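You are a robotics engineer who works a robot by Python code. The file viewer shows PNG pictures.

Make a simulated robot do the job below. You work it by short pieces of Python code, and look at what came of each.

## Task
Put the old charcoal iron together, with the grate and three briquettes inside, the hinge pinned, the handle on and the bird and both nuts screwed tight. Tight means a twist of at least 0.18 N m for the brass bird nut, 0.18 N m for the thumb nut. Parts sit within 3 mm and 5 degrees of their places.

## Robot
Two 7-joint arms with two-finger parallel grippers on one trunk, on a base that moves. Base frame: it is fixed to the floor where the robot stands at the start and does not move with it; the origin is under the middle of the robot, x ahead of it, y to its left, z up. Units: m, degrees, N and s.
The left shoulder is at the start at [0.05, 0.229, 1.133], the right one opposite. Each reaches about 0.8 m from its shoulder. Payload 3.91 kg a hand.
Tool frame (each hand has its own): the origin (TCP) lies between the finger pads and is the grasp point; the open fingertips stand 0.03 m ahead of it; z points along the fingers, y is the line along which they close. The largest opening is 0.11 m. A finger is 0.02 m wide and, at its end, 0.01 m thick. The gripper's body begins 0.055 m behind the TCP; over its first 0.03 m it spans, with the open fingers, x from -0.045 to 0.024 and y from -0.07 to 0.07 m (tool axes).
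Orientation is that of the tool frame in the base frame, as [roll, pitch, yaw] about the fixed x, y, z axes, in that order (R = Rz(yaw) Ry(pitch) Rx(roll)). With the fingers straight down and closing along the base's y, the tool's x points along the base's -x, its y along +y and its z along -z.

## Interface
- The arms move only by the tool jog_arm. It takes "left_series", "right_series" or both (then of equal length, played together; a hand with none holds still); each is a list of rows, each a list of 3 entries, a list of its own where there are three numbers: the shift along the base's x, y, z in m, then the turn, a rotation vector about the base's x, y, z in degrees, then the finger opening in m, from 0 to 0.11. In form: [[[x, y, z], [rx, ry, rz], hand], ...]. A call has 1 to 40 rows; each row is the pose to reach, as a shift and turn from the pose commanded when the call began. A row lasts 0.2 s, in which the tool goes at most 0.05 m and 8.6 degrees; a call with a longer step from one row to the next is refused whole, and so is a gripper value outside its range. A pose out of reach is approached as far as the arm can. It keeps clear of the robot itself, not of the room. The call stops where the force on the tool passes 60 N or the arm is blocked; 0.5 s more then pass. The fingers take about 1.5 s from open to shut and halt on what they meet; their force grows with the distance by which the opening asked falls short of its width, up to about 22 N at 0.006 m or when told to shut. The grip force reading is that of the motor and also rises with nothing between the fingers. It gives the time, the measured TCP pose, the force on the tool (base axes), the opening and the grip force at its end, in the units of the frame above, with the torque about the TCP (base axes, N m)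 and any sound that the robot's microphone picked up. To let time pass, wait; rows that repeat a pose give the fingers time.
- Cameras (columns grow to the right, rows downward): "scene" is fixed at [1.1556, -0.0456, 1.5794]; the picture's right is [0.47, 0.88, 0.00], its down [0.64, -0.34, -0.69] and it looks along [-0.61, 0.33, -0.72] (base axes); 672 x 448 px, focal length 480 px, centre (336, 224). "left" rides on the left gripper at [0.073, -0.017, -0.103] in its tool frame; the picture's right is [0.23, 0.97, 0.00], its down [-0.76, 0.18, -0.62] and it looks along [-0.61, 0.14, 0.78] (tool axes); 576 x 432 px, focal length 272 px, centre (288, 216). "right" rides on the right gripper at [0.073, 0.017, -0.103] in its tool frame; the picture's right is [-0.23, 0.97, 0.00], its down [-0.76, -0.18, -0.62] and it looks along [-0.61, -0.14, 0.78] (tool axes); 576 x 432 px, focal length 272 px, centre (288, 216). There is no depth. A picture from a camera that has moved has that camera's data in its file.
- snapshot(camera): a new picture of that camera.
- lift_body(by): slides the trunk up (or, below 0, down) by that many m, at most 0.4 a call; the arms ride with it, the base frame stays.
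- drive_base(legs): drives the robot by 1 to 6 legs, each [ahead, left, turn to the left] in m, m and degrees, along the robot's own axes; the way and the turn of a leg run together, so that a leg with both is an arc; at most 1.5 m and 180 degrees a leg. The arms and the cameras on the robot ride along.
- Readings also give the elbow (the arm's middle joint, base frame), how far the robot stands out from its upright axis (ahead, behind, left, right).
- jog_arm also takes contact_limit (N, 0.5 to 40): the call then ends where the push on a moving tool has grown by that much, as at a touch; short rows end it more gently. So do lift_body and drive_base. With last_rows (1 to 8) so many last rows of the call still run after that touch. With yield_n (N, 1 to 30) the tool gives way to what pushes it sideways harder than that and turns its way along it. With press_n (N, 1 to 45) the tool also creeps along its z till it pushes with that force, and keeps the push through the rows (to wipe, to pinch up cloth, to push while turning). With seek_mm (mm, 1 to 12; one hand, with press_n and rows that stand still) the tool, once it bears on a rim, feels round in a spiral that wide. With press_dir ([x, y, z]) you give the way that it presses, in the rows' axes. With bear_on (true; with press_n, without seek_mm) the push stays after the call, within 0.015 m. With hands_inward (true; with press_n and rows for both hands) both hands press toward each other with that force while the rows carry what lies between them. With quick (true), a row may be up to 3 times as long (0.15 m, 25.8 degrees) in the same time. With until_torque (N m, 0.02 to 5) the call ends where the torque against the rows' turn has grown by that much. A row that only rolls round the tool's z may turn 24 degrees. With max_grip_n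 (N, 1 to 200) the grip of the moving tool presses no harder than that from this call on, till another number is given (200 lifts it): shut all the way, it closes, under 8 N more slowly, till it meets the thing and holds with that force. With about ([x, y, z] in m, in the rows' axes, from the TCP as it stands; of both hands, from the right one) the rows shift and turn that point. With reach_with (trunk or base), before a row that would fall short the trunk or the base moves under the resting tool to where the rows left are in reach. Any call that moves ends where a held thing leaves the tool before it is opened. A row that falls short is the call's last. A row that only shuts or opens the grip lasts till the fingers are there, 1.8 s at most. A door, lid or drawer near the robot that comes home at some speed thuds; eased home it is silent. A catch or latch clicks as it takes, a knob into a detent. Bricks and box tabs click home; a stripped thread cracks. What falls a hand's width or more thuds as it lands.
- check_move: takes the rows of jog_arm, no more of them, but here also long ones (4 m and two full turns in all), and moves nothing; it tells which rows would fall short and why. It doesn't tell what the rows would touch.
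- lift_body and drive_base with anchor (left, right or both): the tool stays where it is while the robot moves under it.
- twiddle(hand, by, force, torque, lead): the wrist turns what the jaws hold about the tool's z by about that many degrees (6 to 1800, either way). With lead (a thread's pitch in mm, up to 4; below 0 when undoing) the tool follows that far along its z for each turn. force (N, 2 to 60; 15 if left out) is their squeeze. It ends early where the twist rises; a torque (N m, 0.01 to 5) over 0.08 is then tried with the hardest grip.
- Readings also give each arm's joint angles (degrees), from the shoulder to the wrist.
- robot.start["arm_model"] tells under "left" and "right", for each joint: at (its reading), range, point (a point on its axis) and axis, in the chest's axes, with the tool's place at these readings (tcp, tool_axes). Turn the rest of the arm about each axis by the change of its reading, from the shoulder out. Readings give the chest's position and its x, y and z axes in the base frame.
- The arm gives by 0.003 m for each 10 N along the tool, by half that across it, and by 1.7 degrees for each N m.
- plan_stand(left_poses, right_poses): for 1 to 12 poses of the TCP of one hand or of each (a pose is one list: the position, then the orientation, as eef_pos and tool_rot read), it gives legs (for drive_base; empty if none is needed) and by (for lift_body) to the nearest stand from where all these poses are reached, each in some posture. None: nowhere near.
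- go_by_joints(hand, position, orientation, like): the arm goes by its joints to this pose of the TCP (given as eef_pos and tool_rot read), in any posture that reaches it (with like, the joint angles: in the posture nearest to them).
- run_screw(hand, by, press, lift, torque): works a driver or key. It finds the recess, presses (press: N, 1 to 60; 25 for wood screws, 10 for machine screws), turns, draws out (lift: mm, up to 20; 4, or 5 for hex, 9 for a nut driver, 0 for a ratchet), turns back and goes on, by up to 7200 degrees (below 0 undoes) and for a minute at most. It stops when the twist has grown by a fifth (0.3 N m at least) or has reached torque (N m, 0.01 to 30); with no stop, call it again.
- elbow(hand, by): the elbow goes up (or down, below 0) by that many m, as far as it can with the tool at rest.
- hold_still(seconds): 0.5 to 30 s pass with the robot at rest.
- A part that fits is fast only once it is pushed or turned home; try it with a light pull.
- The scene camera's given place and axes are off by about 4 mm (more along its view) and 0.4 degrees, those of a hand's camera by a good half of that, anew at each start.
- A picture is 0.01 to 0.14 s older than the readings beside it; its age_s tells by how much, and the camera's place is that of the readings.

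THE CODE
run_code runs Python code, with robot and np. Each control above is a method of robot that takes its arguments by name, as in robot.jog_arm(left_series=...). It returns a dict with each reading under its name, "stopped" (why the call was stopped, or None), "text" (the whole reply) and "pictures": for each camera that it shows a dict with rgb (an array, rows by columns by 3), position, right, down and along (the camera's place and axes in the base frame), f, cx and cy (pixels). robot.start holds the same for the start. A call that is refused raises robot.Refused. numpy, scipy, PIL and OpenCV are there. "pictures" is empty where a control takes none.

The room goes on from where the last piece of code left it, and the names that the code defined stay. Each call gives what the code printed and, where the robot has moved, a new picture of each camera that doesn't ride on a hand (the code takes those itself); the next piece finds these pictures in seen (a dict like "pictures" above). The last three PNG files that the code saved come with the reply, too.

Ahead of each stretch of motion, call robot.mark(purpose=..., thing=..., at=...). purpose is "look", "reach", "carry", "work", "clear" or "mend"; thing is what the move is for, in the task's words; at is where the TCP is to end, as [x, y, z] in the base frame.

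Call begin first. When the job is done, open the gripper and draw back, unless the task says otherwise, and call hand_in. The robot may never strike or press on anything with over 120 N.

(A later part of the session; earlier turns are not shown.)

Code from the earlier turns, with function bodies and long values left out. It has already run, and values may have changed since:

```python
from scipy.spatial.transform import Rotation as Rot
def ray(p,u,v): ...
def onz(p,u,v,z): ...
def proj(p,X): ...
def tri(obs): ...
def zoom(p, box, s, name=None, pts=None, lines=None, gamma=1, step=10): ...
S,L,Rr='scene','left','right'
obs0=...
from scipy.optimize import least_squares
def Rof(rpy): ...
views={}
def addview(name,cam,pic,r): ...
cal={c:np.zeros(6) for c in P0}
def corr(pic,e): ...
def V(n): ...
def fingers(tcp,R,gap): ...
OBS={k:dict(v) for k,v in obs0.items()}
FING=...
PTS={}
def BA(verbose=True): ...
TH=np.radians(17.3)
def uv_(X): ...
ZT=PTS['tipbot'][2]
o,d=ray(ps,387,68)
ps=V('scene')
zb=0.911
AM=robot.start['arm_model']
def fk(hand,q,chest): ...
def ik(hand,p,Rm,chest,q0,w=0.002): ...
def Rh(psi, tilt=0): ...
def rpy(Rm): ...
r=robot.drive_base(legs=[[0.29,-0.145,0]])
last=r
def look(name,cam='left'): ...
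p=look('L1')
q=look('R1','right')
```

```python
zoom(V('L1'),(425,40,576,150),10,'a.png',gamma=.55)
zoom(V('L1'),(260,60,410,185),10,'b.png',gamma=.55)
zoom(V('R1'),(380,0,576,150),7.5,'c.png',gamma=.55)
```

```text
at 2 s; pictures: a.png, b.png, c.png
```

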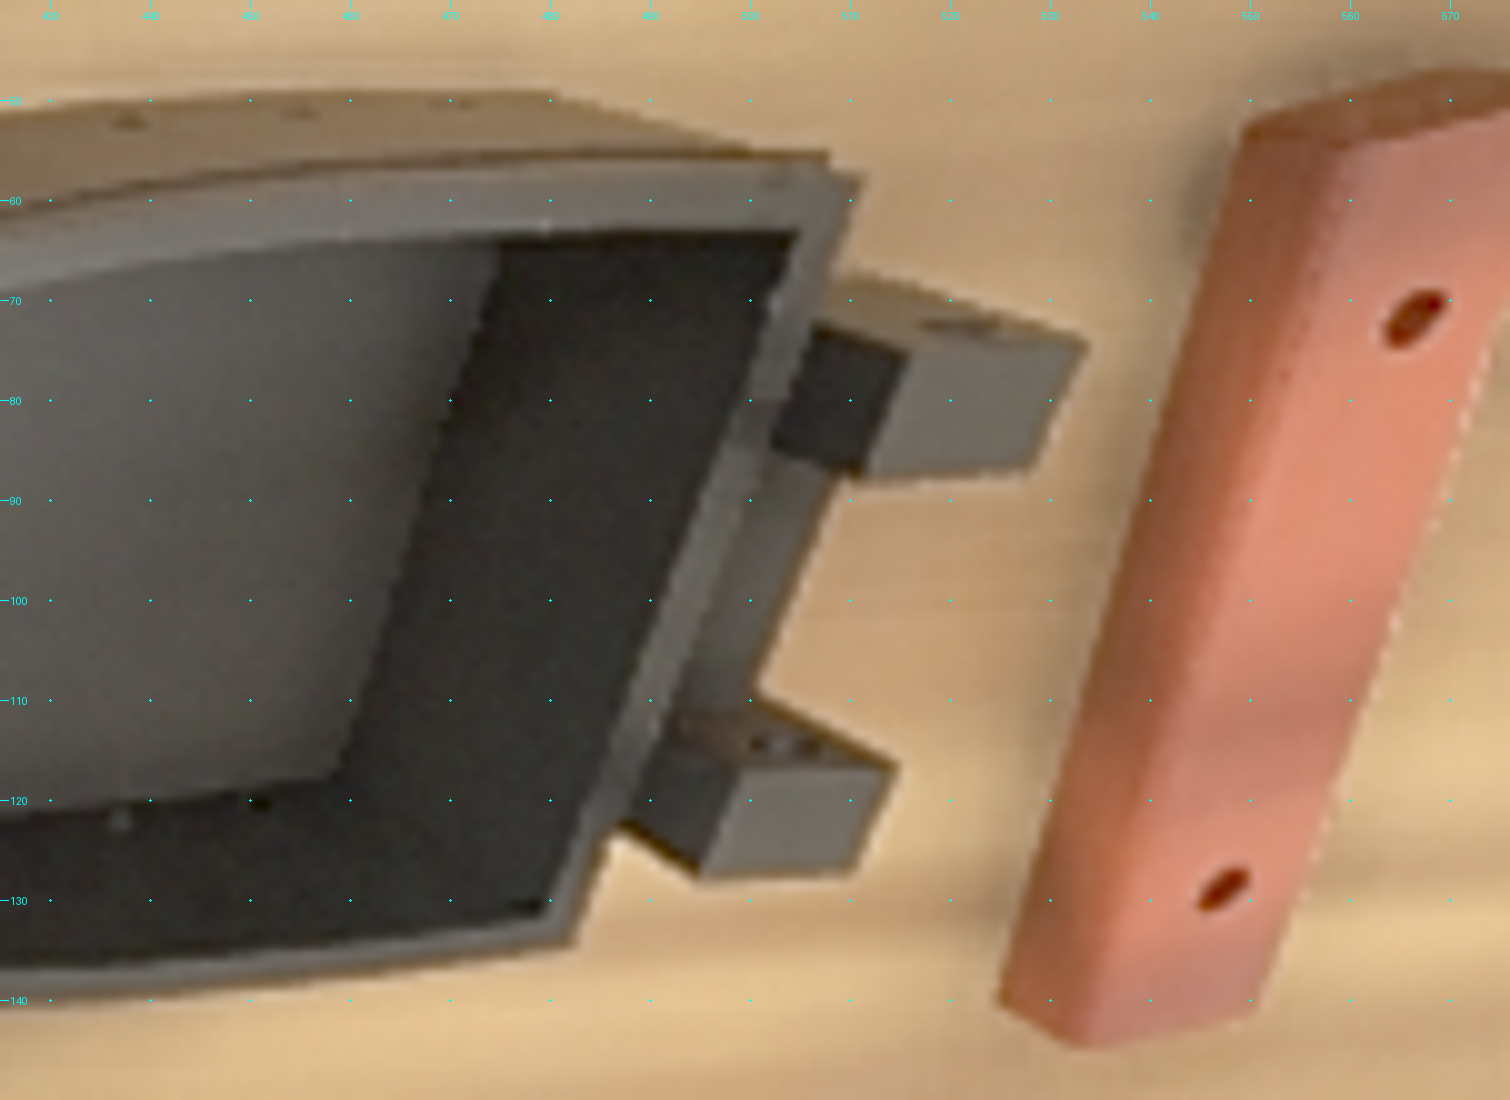

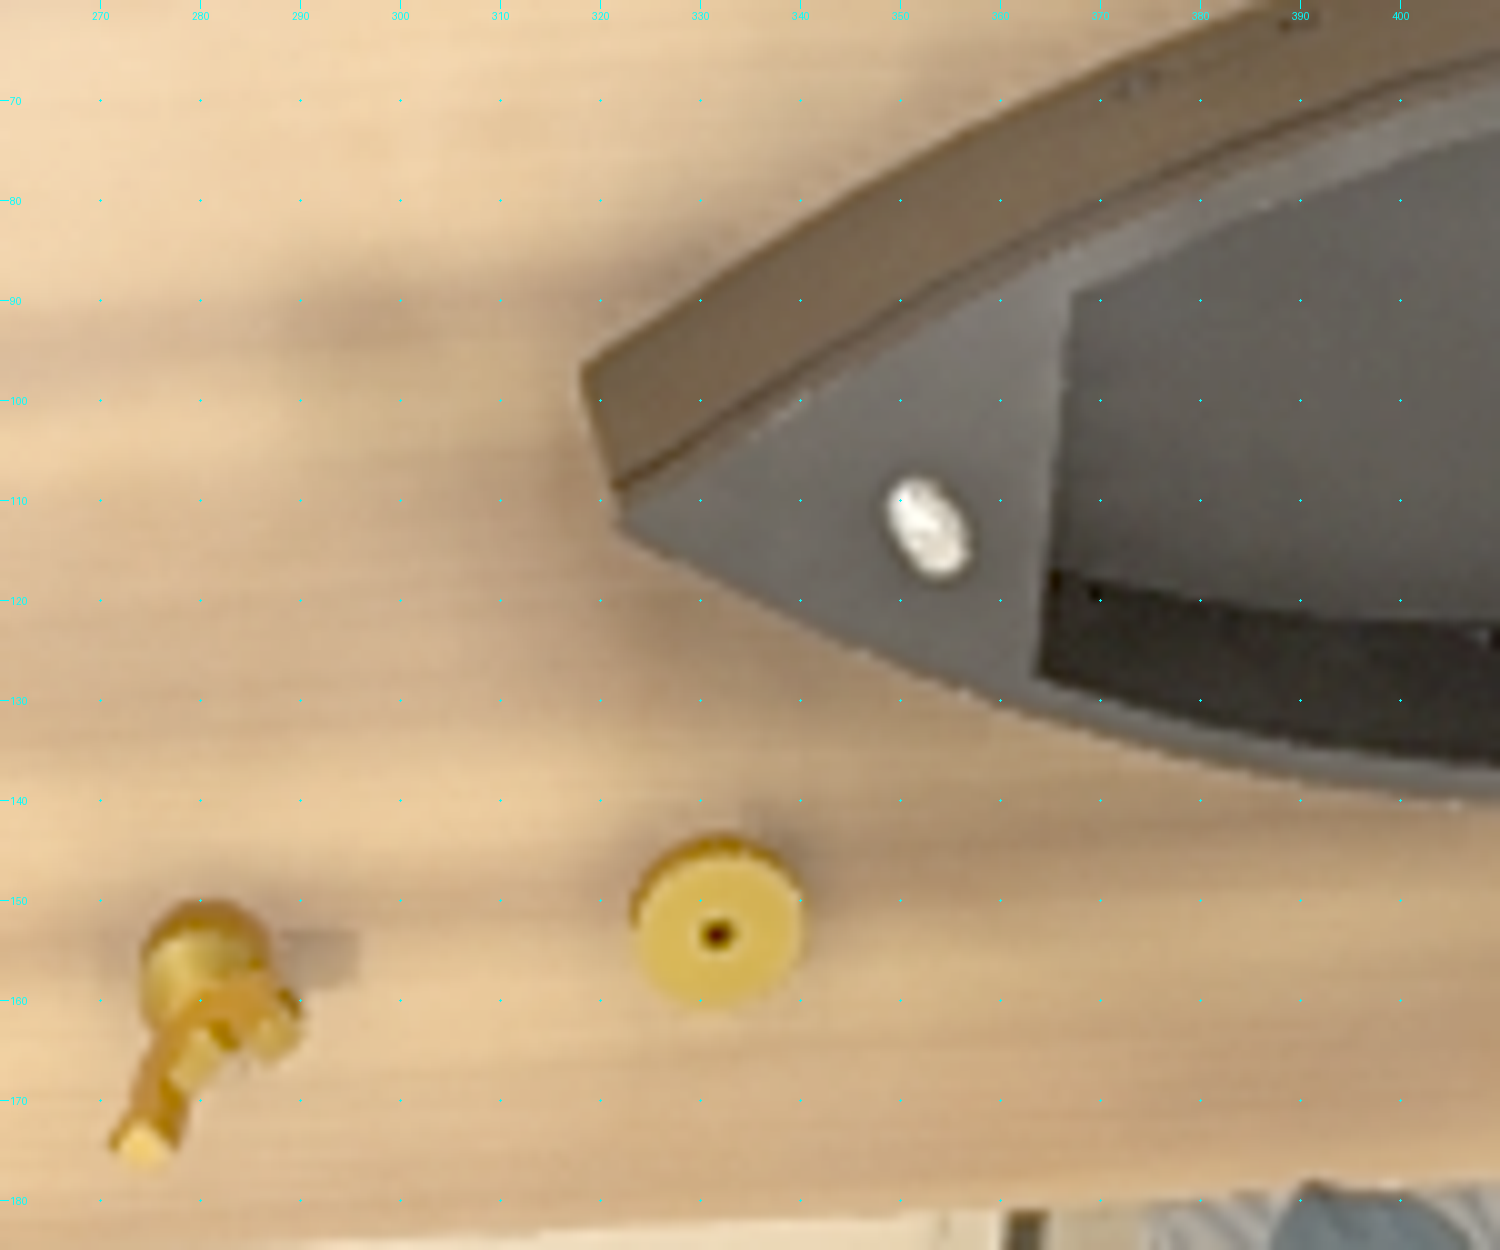

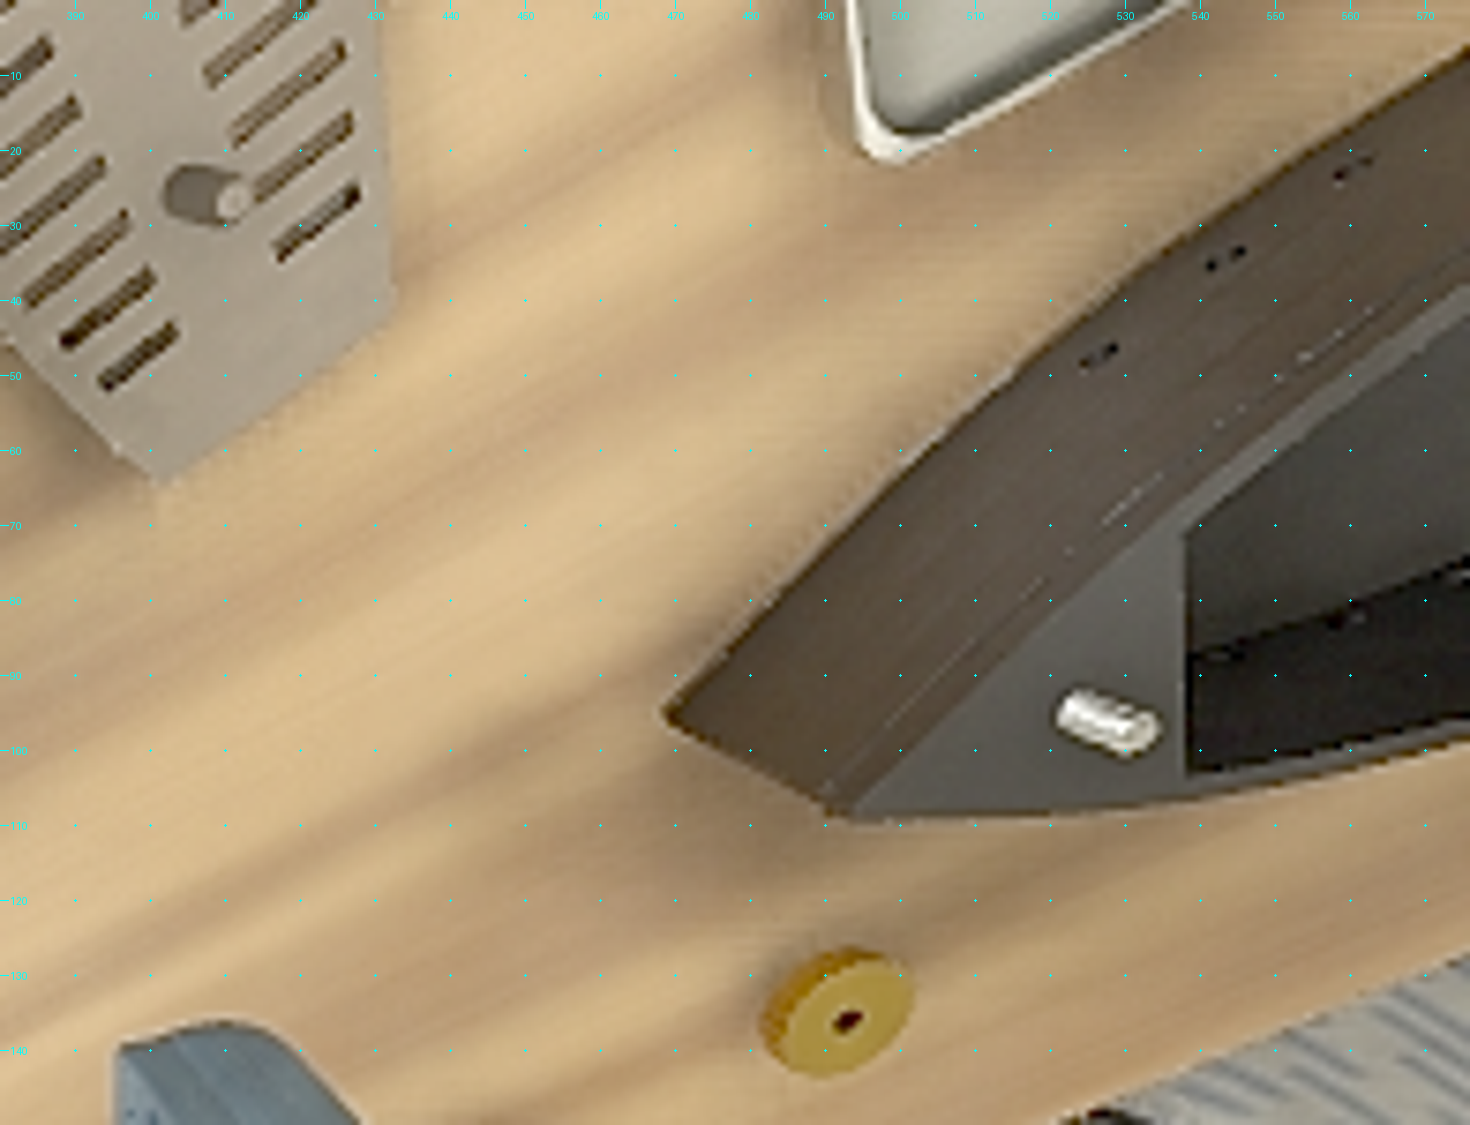

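```python
def add(view,d,box=(0,0),s=1,sig=None):
    for k,(x,y) in d.items():
        uv=(box[0]+x/s,box[1]+y/s)
        OBS.setdefault(k,{})[view]=uv if sig is None else uv+(sig,)
add('L1',dict(body_c1=(862,175),i1=(798,232),i2=(541,912),lug1_d=(908,352),lug1_a=(1090,345),lug1_b=(1035,472),lug1_c=(860,482),lug2_d=(740,770),lug2_a=(900,765),lug2_b=(855,875),lug2_c=(698,881),hole1=(962,327),h1=(1414,319),h2=(1224,889)),(425,40),10)
add('L1',dict(f1=(1071,293),f2=(1036,677),tip=(614,520),tipbot=(579,368),stb=(918,505),stt=(940,548),nut2=(716,934)),(260,60),10)
add('L1',dict(g_fr=(252,18.5),g_fl=(287.7,10.4)),sig=1)
add('R1',dict(g_fl=(395,318),g_fr=(160,487),sp3=(233,201),tipbot=(661,714),tip=(843,820),f1=(1184,536),f2=(1187,776),stb=(1081,711),stt=(1137,733),nut2=(848,1020)),(380,0),7.5)
add('left',dict(hole1=(315.5,242.8)))
add('scene',dict(lug1_c=(825,171),lug1_d=(775,139),lug2_a=(1013,213),lug2_b=(1063,250),lug2_c=(1005,298),lug2_d=(953,265),i1=(706,178),i2=(1013,395),f1=(256,663),tip=(135,928),stb=(279,795),stt=(283,745)),(310,230),9)
add('scene',dict(f2=(445,815)),(310,230),9,sig=1)
add('scene',dict(nut2=(371.4,373.9),sp3=(241.3,315)))
NOM={'left':np.array([0.073,-0.0168,-0.103]),'right':np.array([0.073,0.0168,-0.103])}
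VE={}
def base_pic(n):
    v=views[n]; p=dict(v['pic'])
    if v['cam']!='scene':
        p['position']=(np.array(p['position'])+v['tcp']+v['R']@NOM[v['cam']])/2
    return p
def shift(p,e):
    q=dict(p); q['position']=p['position']+e[:3]; M=Rot.from_rotvec(e[3:]).as_matrix()
    for k in('right','down','along'): q[k]=M@p[k]
    return q
def V(n): return shift(corr(base_pic(n),cal[views[n]['cam']]),VE.get(n,np.zeros(6)))
# camera in the tool frame
CT={}
for c in('left','right'):
    Rn=np.diag([-1.,1,-1]); sg=1 if c=='left' else -1
    al=np.array([-0.607,0.1405*sg,0.782]);al/=np.linalg.norm(al); ri=np.array([0.1405*sg,0.607,0]);ri/=np.linalg.norm(ri)
    CT[c]=dict(position=NOM[c],along=al,right=ri,down=np.cross(al,ri),f=271.9,cx=288.,cy=216.)
def TC(c='left',n=None):
    q=corr(CT[c],cal[c])
    if n: q['rgb']=views[n]['pic']['rgb']
    return q
def BA(verbose=True,only=None):
    cams=['scene','left','right']; names=[k for k in OBS if len(OBS[k])>1]
    vs=[n for n in views if views[n]['cam']!='scene' and any(n in OBS[k] for k in names)]
    X0=[tri([(V(n),*uv[:2]) for n,uv in OBS[k].items()])[0] for k in names]
    o=21+6*len(vs); BP={n:base_pic(n) for n in views}
    x0=np.concatenate([np.concatenate([cal[c] for c in cams]),[0.0092,0.03,0],np.concatenate([VE.get(n,np.zeros(6)) for n in vs]),np.concatenate(X0)])
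    def f(x,show=False):
        e={c:x[6*i:6*i+6] for i,c in enumerate(cams)}; w,zt,dg=x[18:21]
        ve={n:x[21+6*i:27+6*i] for i,n in enumerate(vs)}
        W={n:shift(corr(BP[n],e[views[n]['cam']]),ve[n]) for n in vs}; W['scene']=corr(BP['scene'],e['scene'])
        T={c:corr(CT[c],e[c]) for c in CT}
        res=[e['scene']/[.004,.004,.007,.007,.007,.007],e['left']/([.002]*3+[.004]*3),e['right']/([.002]*3+[.004]*3),[(w-.0095)/.001,(zt-.03)/.0007,dg/.0005]]
        res+=[ve[n]/([.0007]*3+[.001]*3) for n in vs]
        for i,k in enumerate(names):
            X=x[o+3*i:o+3+3*i]; ee={}
            for n,uv in OBS[k].items():
                d=proj(W[n],X)-uv[:2]; res.append(d/(uv[2] if len(uv)>2 else 0.4))
                if show: ee[n]=tuple(d.round(1).tolist())
            if show and (only is None or only in OBS[k]): print(k,X.round(4),ee)
            PTS[k]=X.copy()
        for n,h,sx,sy,ey,g,uv,sg in FING:
            Xt=np.array([sx*w,sy*(g/2+ey+dg),zt])
            d=(proj(W[n],views[h]['tcp']+views[h]['R']@Xt) if n=='scene' else proj(T[n],Xt))-uv; res.append(d/sg)
            if show and only is None: print(n,h,d.round(1),end='; ')
        return np.concatenate(res)
    s=least_squares(f,x0,loss='soft_l1',f_scale=2,x_scale=0.003,max_nfev=15)
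    f(s.x,verbose)
    for i,c in enumerate(cams):
        cal[c]=s.x[6*i:6*i+6]; print('\n',c,(cal[c][:3]*1000).round(1),np.degrees(cal[c][3:]).round(2),end='')
    print(s.x[18:21],s.cost)
    for i,n in enumerate(vs): VE[n]=s.x[21+6*i:27+6*i]; print(n,(VE[n][:3]*1000).round(1),np.degrees(VE[n][3:]).round(2))
BA()
```

```text
b1 [0.5761 0.1434 0.8962] {'scene': (-0.0, 0.1), 'left': (-0.2, 0.0), 'right': (0.3, -0.1)}
b2 [0.6258 0.1589 0.8963] {'scene': (-0.1, 0.1), 'left': (-0.1, 0.0), 'right': (0.2, -0.1)}
b3 [0.6767 0.179  0.896 ] {'scene': (-0.2, 0.1), 'left': (0.0, -0.0), 'right': (0.2, 0.1)}
g_rl [0.584  0.0237 0.8674] {'scene': (0.5, -0.2), 'left': (0.1, 0.0), 'right': (-0.9, 0.0)}
g_rr [ 0.6157 -0.0439  0.8677] {'scene': (0.0, 0.1), 'left': (-0.1, -0.2), 'right': (0.3, 0.2)}
g_fl [0.7216 0.0696 0.868 ] {'scene': (0.5, -0.3), 'right': (0.1, 0.1), 'L1': (-0.1, -1.1), 'R1': (-0.4, 0.2)}
g_fr [0.7396 0.0304 0.8672] {'scene': (0.3, 0.0), 'right': (-0.3, 0.1), 'L1': (-0.7, 0.1), 'R1': (0.1, -0.2)}
sp1 [ 0.6197 -0.0021  0.8916] {'scene': (-0.1, -0.0), 'left': (0.1, 0.0)}
lid_c1 [0.5134 0.2442 0.8617] {'scene': (-0.2, -0.0), 'left': (-0.0, 0.3), 'right': (-0.1, -0.3)}
lid_c2 [0.5963 0.2662 0.8615] {'scene': (0.0, 0.1), 'left': (-0.1, -0.2), 'right': (0.1, 0.1)}
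lid_tip [0.5027 0.4511 0.8612] {'scene': (-0.0, 0.0), 'left': (0.0, 0.0)}
lid_hole [0.512  0.4163 0.8621] {'scene': (0.2, -0.2), 'left': (-0.2, -0.1)}
st1 [0.549  0.2784 0.9416] {'scene': (0.1, -0.1), 'left': (0.2, -0.3), 'right': (-0.2, 0.5)}
st2 [0.5288 0.3508 0.942 ] {'scene': (-0.2, 0.1), 'left': (0.0, 0.1), 'right': (0.0, -0.1)}
nut1 [0.4697 0.5271 0.8702] {'scene': (0.0, -0.0), 'left': (-0.0, -0.0)}
pin [0.6514 0.5786 0.9288] {'scene': (-0.1, 0.1), 'left': (0.1, 0.1)}
h1 [0.7032 0.4225 0.8799] {'scene': (0.1, -0.0), 'left': (-0.1, -0.1), 'right': (-0.1, 0.0), 'L1': (0.1, 0.0)}
h2 [0.7695 0.458  0.8796] {'scene': (-0.0, 0.0), 'left': (0.0, -0.1), 'right': (0.0, 0.1), 'L1': (0.0, 0.1)}
blk [0.629  0.5429 0.8968] {'scene': (0.0, -0.0), 'left': (-0.0, -0.0)}
tipbot [0.807  0.1329 0.859 ] {'scene': (-0.1, 0.0), 'left': (-0.3, -0.0), 'right': (-0.5, -0.5), 'L1': (0.2, 0.3), 'R1': (0.3, 0.0)}
body_c1 [0.7061 0.3129 0.9229] {'scene': (0.1, 0.1), 'left': (-0.3, 0.2), 'L1': (0.1, -0.0)}
lug1_a [0.7144 0.3353 0.9396] {'scene': (-0.1, 0.1), 'left': (0.5, 0.5), 'L1': (-0.1, -0.1)}
lug1_b [0.7264 0.3386 0.9404] {'scene': (-0.1, -0.2), 'left': (0.3, -0.1), 'L1': (-0.1, 0.1)}
i1 [0.7124 0.3086 0.9251] {'L1': (0.1, 0.0), 'scene': (-0.1, 0.2)}
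i2 [0.7847 0.3315 0.9238] {'L1': (-0.0, -0.0), 'scene': (0.0, -0.0)}
lug1_d [0.7194 0.3186 0.9382] {'L1': (0.2, 0.1), 'scene': (-0.2, 0.3)}
lug1_c [0.7316 0.3221 0.9392] {'L1': (0.1, 0.1), 'scene': (-0.2, 0.2)}
lug2_d [0.7616 0.3319 0.9379] {'L1': (-0.1, -0.0), 'scene': (0.1, -0.1)}
lug2_a [0.7568 0.3491 0.9384] {'L1': (-0.0, -0.0), 'scene': (0.0, -0.0)}
lug2_b [0.7689 0.3524 0.9392] {'L1': (-0.2, -0.1), 'scene': (0.2, -0.4)}
lug2_c [0.7738 0.335  0.9393] {'L1': (-0.0, -0.0), 'scene': (0.0, -0.1)}
hole1 [0.7161 0.3266 0.9324] {'L1': (-0.1, -0.1), 'left': (0.1, 0.1)}
f1 [0.7708 0.1745 0.9254] {'L1': (0.1, 0.3), 'R1': (0.1, -0.2), 'scene': (-0.3, 0.2)}
f2 [0.8135 0.1886 0.9237] {'L1': (0.1, -0.0), 'R1': (0.0, 0.0), 'scene': (-0.4, 0.4)}
tip [0.8074 0.1314 0.9239] {'L1': (-0.1, 0.2), 'R1': (-0.0, -0.3), 'scene': (0.0, -0.1)}
stb [0.7966 0.1659 0.9255] {'L1': (-0.1, -0.0), 'R1': (-0.1, 0.0), 'scene': (0.2, -0.2)}
stt [0.7967 0.1659 0.9398] {'L1': (-0.0, -0.3), 'R1': (0.2, 0.2), 'scene': (-0.0, 0.3)}
nut2 [0.8778 0.1755 0.8713] {'L1': (0.2, -0.1), 'R1': (-0.1, 0.2), 'scene': (-0.1, -0.0)}
sp3 [0.6938 0.0331 0.8919] {'R1': (0.1, -0.0), 'scene': (-0.1, 0.1)}
left left [ 0.1 -0.5]; left left [0.2 0.4]; left left [-0.5 -0.2]; left left [-0.   0.2]; right right [ 0.2 -0.2]; right right [0.3 0.5]; right right [0.  0.3]; right right [-0.5 -1.1]; scene left [ 0.2 -0.1]; scene left [ 0.6 -0. ]; scene right [-0.5 -1. ]; scene right [-0.7 -0.4]; 
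 scene [2.5 3.3 4.1] [-0.05  0.36 -0.06]
 left [-0.8 -0.3 -0.5] [-0.02 -0.2   0.06]
 right [-1.9 -2.  -1.3] [ 0.25 -0.19  0.06][0.0094482  0.02991066 0.00080557] 27.966169963640198
left [-0.4 -0.   0.1] [-0.01  0.01 -0.01]
right [ 0.1 -0.6  0.1] [-0.03  0.01 -0.03]
L1 [0.3 0.1 0.1] [ 0.01 -0.01 -0.  ]
R1 [-0.3  0.4  0.3] [0.02 0.   0.01]
at 2 s; pictures: none, as the robot has not moved
```

```python
from scipy.spatial.transform import Slerp
from scipy.ndimage import gaussian_filter1d
C=dict(p=np.array([0.7857,0.0867,1.155]),R=Rh(0.09),g=0.11,n=2)
def plan(wps,vmax=0.04,wmax=8.0,blend=0.6,p0=None,R0=None,g0=None):
    ps=[C['p'] if p0 is None else p0];Rs=[C['R'] if R0 is None else R0];gs=[C['g'] if g0 is None else g0]
    for p,Rm,g in wps:
        ps.append(ps[-1] if p is None else np.array(p,float));Rs.append(Rs[-1] if Rm is None else Rm);gs.append(gs[-1] if g is None else g)
    ps=np.array(ps);RR=Rot.from_matrix(np.array(Rs))
    d=[max(np.linalg.norm(ps[i+1]-ps[i])/vmax,np.degrees((RR[i+1]*RR[i].inv()).magnitude())/wmax,1e-3) for i in range(len(ps)-1)]
    s=np.concatenate([[0],np.cumsum(d)]);T=s[-1]
    ss=np.linspace(0,T,400);pp=np.stack([np.interp(ss,s,ps[:,k]) for k in range(3)],1)
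    if len(ps)>2 and blend:
        pad=399;ext=np.concatenate([2*pp[0]-pp[pad:0:-1],pp,2*pp[-1]-pp[-2:-pad-2:-1]])
        pp=gaussian_filter1d(ext,min(blend*0.5/T*400,90),axis=0)[pad:pad+400]
    n=max(2,int(np.ceil(T+1.6)));v=np.ones(n)
    v=np.minimum(1,np.minimum(np.arange(1,n+1),np.arange(n,0,-1))*0.4);t=np.cumsum(v)/v.sum()*T;t[-1]=T
    sl=Slerp(s,RR);rows=[]
    for x in t:
        p=np.array([np.interp(x,ss,pp[:,k]) for k in range(3)])
        rows.append([(p-ps[0]).tolist(),np.degrees((sl([min(x,T)])[0]*RR[0].inv()).as_rotvec()).tolist(),float(np.interp(x,s,gs))])
    return rows,(ps[-1],Rs[-1],gs[-1])
def show(r):
    print('t',r.get('t'),'stop:',r['stopped'],'| pos',r['left_eef_pos'],'rot',r['left_tool_rot'],'F',r['left_force'],'M',r['left_moment'],'gap',r['left_finger_gap'],'gf',r['left_gripper_force'],'\n  q',r['left_joint angles'],'elb',uv_(r['left_elbow']),'chest',r['chest position'],'cmd',C['p'].round(4))
    known=('t:','left_','right_','trunk travel','robot x','stands out','chest ')
    ex=[l for l in r['text'].splitlines() if not l.startswith(known)]+[l for l in r['text'].splitlines() if 'mean' in l and l.startswith('left')]
    if ex: print('  ',ex)
def upd(r,end=None):
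    global last
    last=r
    if end is not None and not r['stopped']:
        C['p'],C['R'],C['g']=np.array(end[0]),end[1],end[2]
        d=np.array(r['left_eef_pos'])-C['p']
        if np.linalg.norm(d)>0.005: print('!! off by',d.round(4))
        elif np.linalg.norm(r['left_force'])<2.5:
            C['n']=min(C['n']+1,6);C['p']=C['p']+d/C['n']
    else:
        C['p']=np.array(r['left_eef_pos']);C['R']=Rof(r['left_tool_rot']);C['n']=1
        if end is not None: C['g']=end[2]
    show(r);return r
def go(wps,vmax=0.04,wmax=8.0,blend=0.6,right=None,check=True,**kw):
    rows,end=plan(wps,vmax,wmax,blend)
    a=dict(left_series=rows)
    if right is not None:
        n=len(rows);k=(1-np.cos(np.pi*np.minimum(1,np.arange(1,n+1)/(0.75*n))))/2
        a['right_series']=[[(np.array(right)*x).tolist(),[0,0,0],0.11] for x in k]
    if check=='only': print(len(rows),robot.check_move(**a)['text']);return
    return upd(robot.jog_arm(**a,**kw),end)
GP=np.array([0.6568,0.0157,0.955])
w=[((0.70,0.04,1.06),Rh(70),0.06),(GP,Rh(114.7),0.028)]
go(w,right=(-0.08,-0.24,-0.02),check='only')
```

```text
16 every row is in reach
at 2 s; pictures: scene
```

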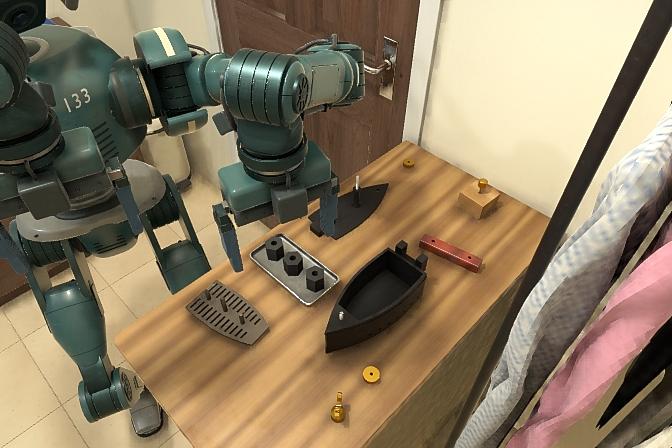

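```python
robot.mark(purpose="reach",thing="grate",at=[0.6568,0.0157,0.905])
r=go(w,right=(-0.08,-0.24,-0.02))
p=look('L2')
zoom(p,(100,0,480,280),4,'a.png',gamma=.8,pts=[PTS[k] for k in ['g_rl','g_rr','g_fl','g_fr','sp1','sp3','b1','b2','b3']])
```

```text
t 6.2 stop: None | pos [0.6553, 0.0167, 0.9543] rot [179.8, 0.1, -65.5] F [0.4, -0.3, -0.2] M [0.02, 0.0, 0.02] gap 0.0277 gf 0.1 
  q [108.9, 46.0, -108.7, 124.6, -81.8, 78.8, 10.1] elb [0.626 0.116 1.203] chest [0.2955, -0.1423, 1.1331] cmd [0.6563 0.016  0.9548]
   ["left joints allow a turn about the tool's z of: [180.0, -160.0]", "right joints allow a turn about the tool's z of: [300.0, -60.0]"]
L2 cam in tool [ 0.0737 -0.0165 -0.1034] [-0.6068  0.1393  0.7826]
at 6 s; pictures: scene, a.png
```

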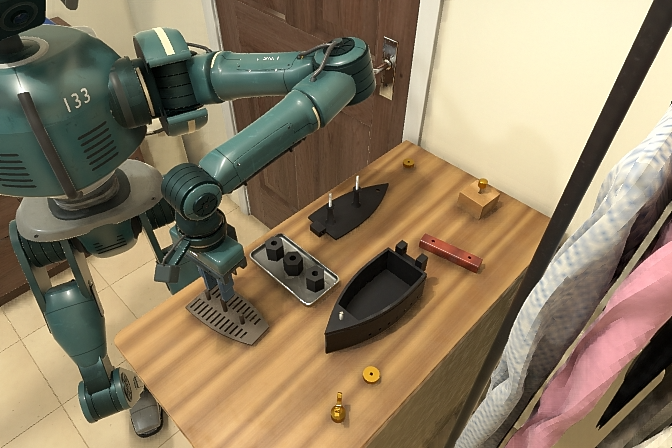

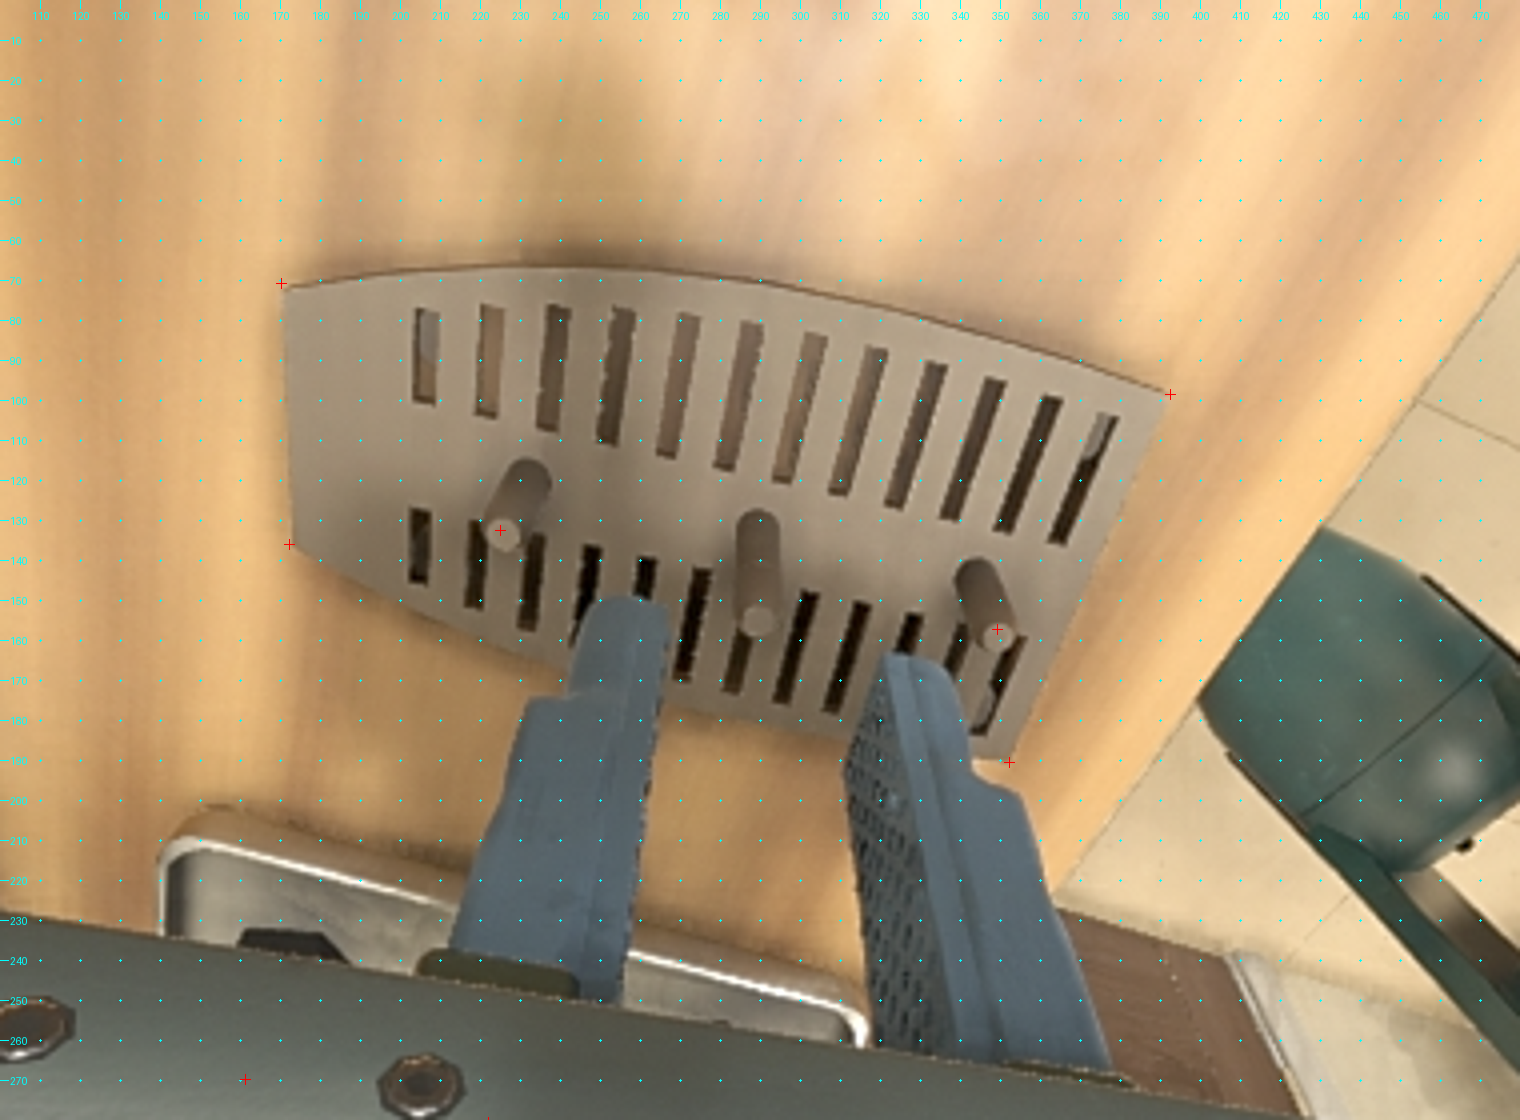

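```python
add('L2',dict(g_fr=(282,291),g_fl=(293,545),g_rr=(1167,395),g_rl=(1008,761),sp3=(503,535),sp2=(758,621),sp1=(999,637),sb3=(527,482),sb2=(758,531),sb1=(975,579)),(100,0),4)
add('scene',dict(sp2=(222.5,298.5)))
add('scene',dict(sb1=(208.8,298),sb2=(225.5,310),sb3=(242.6,322.4)),sig=.7)
BA(only='L2')
def intool(n,X):
    # world point -> tool frame of view n (through the calibrated camera)
    p=V(n);t=TC();A=np.stack([p['right'],p['down'],p['along']],1);B=np.stack([t['right'],t['down'],t['along']],1)
    return t['position']+B@A.T@(np.array(X)-p['position'])
def toolpose(n):
    p=V(n);t=TC();A=np.stack([p['right'],p['down'],p['along']],1);B=np.stack([t['right'],t['down'],t['along']],1)
    Rm=A@B.T;return p['position']-Rm@t['position'],Rm
print(toolpose('L2')[0],rpy(toolpose('L2')[1]))
for k in['sp1','sp2','sp3','g_fr','g_fl','g_rr','g_rl']:print(k,intool('L2',PTS[k]).round(4))
```

```text
g_rl [0.584  0.0238 0.8669] {'scene': (0.5, 0.0), 'left': (0.1, 0.1), 'right': (-1.0, 0.0), 'L2': (0.0, 0.1)}
g_rr [ 0.6159 -0.0438  0.8671] {'scene': (0.0, 0.4), 'left': (0.0, -0.1), 'right': (0.3, 0.2), 'L2': (0.1, 0.1)}
g_fl [0.7214 0.0697 0.8675] {'scene': (0.4, -0.1), 'right': (0.0, -0.1), 'L1': (-0.3, -1.1), 'R1': (-0.7, 0.2), 'L2': (-0.1, 0.2)}
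g_fr [0.7394 0.0309 0.8674] {'scene': (0.3, -0.1), 'right': (-0.1, 0.2), 'L1': (-0.5, 0.2), 'R1': (0.3, -0.1), 'L2': (0.1, -0.2)}
sp1 [ 0.619  -0.0017  0.8921] {'scene': (-0.1, -0.5), 'left': (-0.0, -0.1), 'L2': (-0.1, -0.1)}
sp3 [0.6935 0.0334 0.8919] {'R1': (0.1, -0.1), 'scene': (-0.1, -0.0), 'L2': (-0.0, -0.1)}
sp2 [0.6563 0.0159 0.9042] {'L2': (0.0, -0.0), 'scene': (0.0, -0.0)}
sb3 [0.6936 0.0327 0.87  ] {'L2': (0.0, -0.0), 'scene': (0.0, -0.1)}
sb2 [0.6567 0.0152 0.8704] {'L2': (-0.0, 0.0), 'scene': (-0.1, 0.1)}
sb1 [ 0.6211 -0.0024  0.8734] {'L2': (-0.0, 0.0), 'scene': (-0.1, 0.1)}

 scene [1.9 2.8 4.1] [-0.06  0.41 -0.11]
 left [-0.9 -0.4 -0.8] [-0.04 -0.17  0.09]
 right [-2.  -1.9 -1.4] [ 0.28 -0.16  0.07][0.00946129 0.02995366 0.00088765] 30.81078199155056
left [-0.4  0.  -0. ] [-0.01  0.01 -0.  ]
right [ 0.  -0.6  0.1] [-0.02  0.01 -0.03]
L1 [0.3 0.2 0. ] [ 0.01 -0.01  0.  ]
R1 [-0.3  0.4  0.2] [0.02 0.   0.01]
L2 [ 0.2 -0.1  0.2] [-0.    0.   -0.01]
[0.65571005 0.01623657 0.95461028] [ 1.79956133e+02  9.41995395e-02 -6.54201331e+01]
sp1 [0.0011 0.0408 0.0626]
sp2 [ 0.0007 -0.0004  0.0504]
sp3 [ 0.0002 -0.0415  0.0626]
g_fr [ 0.0217 -0.0822  0.0871]
g_fl [-0.0212 -0.0821  0.0871]
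g_rr [0.0382 0.0612 0.0874]
g_rl [-0.0365  0.062   0.0879]
at 6 s; pictures: none, as the robot has not moved
```

```python
def grip(g,n=1,**kw):
    return upd(robot.jog_arm(left_series=[[[0,0,0],[0,0,0],g]]*n,**kw),(C['p'],C['R'],g))
def rel(d): return C['p']+C['R']@np.array(d)
go([(rel([0.0006,-0.0003,0.050]),None,0.024)],vmax=0.02)
grip(0.0)
p=look('L3')
zoom(p,(60,0,480,280),3.6,'a.png',gamma=.8)
```

```text
t 7.6 stop: None | pos [0.6572, 0.0157, 0.9055] rot [179.8, 0.2, -65.6] F [-0.6, 0.6, 0.3] M [0.01, -0.02, 0.01] gap 0.0246 gf 0.0 
  q [103.8, 44.5, -113.5, 123.9, -89.2, 73.4, 11.7] elb [0.636 0.109 1.182] chest [0.2955, -0.1422, 1.1324] cmd [0.6569 0.0156 0.905 ]
   ["left joints allow a turn about the tool's z of: [180.0, -160.0]"]
t 8.4 stop: None | pos [0.6571, 0.0158, 0.9055] rot [179.9, 0.1, -65.5] F [0.1, -0.6, -0.3] M [0.01, -0.03, 0.02] gap 0.0077 gf 21.9 
  q [103.8, 44.5, -113.5, 124.0, -89.3, 73.4, 11.8] elb [0.636 0.109 1.182] chest [0.2955, -0.1422, 1.1324] cmd [0.657  0.0157 0.9051]
   ["left joints allow a turn about the tool's z of: [180.0, -160.0]", 'left_mean force: [-0.13, -0.04, 0.02]']
L3 cam in tool [ 0.0721 -0.0171 -0.1018] [-0.6071  0.1418  0.7819]
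at 8 s; pictures: scene, a.png
```

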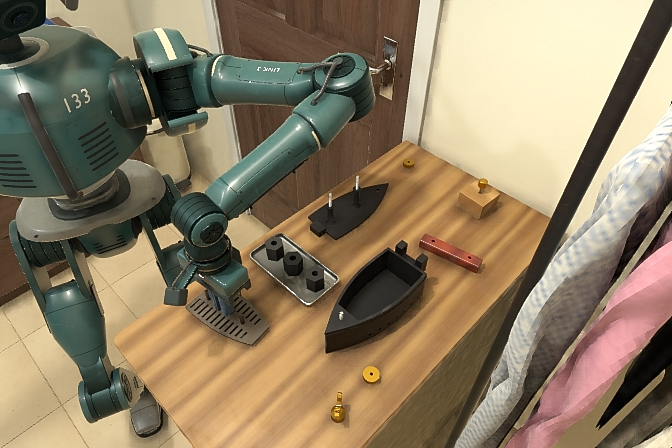

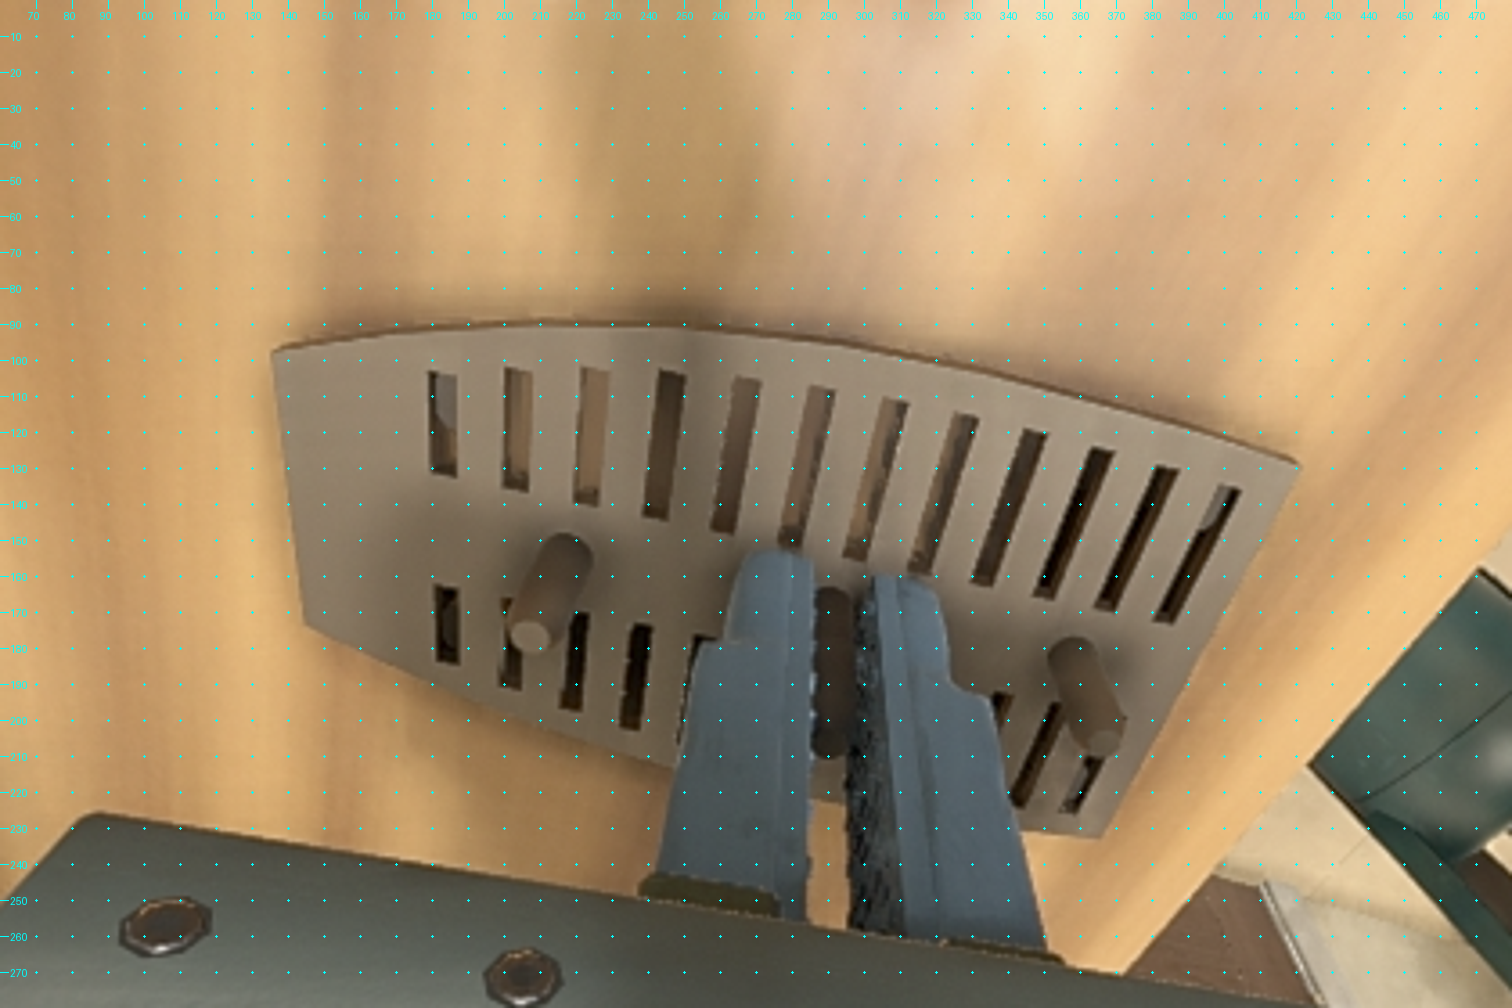

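```python
t=TC()
g3={k:onz(t,60+x/3.6,y/3.6,0.0378) for k,(x,y) in dict(g_fr=(271,352),g_fl=(305,624),g_rr=(1301,464),g_rl=(1101,838)).items()}
print({k:v.round(4) for k,v in g3.items()})
robot.mark(purpose="carry",thing="grate",at=[0.7673,0.2606,0.912])
w=[(C['p']+[0,0,0.075],None,None),((0.71,0.14,1.02),Rh(68),None),((0.7673,0.2606,1.015),Rh(17.5),None),((0.7673,0.2606,0.982),None,None)]
go(w)
p=look('L4')
zoom(p,(60,0,480,280),3.6,'a.png',gamma=.6,pts=[PTS[k] for k in ['i1','i2','f1','f2','tip','stt','lug1_a','lug1_d']])
```

```text
{'g_fr': array([ 0.0196, -0.083 ,  0.0378]), 'g_fl': array([-0.0238, -0.0826,  0.0378]), 'g_rr': array([0.0369, 0.0627, 0.0378]), 'g_rl': array([-0.0387,  0.0634,  0.0378])}
t 12.4 stop: None | pos [0.7673, 0.2592, 0.9812] rot [-179.9, -0.1, -162.5] F [-0.5, 0.5, -2.6] M [0.02, -0.01, -0.01] gap 0.0077 gf 22.7 
  q [107.4, 65.9, -106.3, 90.3, -82.7, 89.6, -139.1] elb [0.567 0.2   1.172] chest [0.2956, -0.1421, 1.1327] cmd [0.7673 0.2606 0.982 ]
   ["left joints allow a turn about the tool's z of: [30.0, -310.0]"]
L4 cam in tool [ 0.0726 -0.0155 -0.1033] [-0.6058  0.1422  0.7829]
at 12 s; pictures: scene, a.png
```

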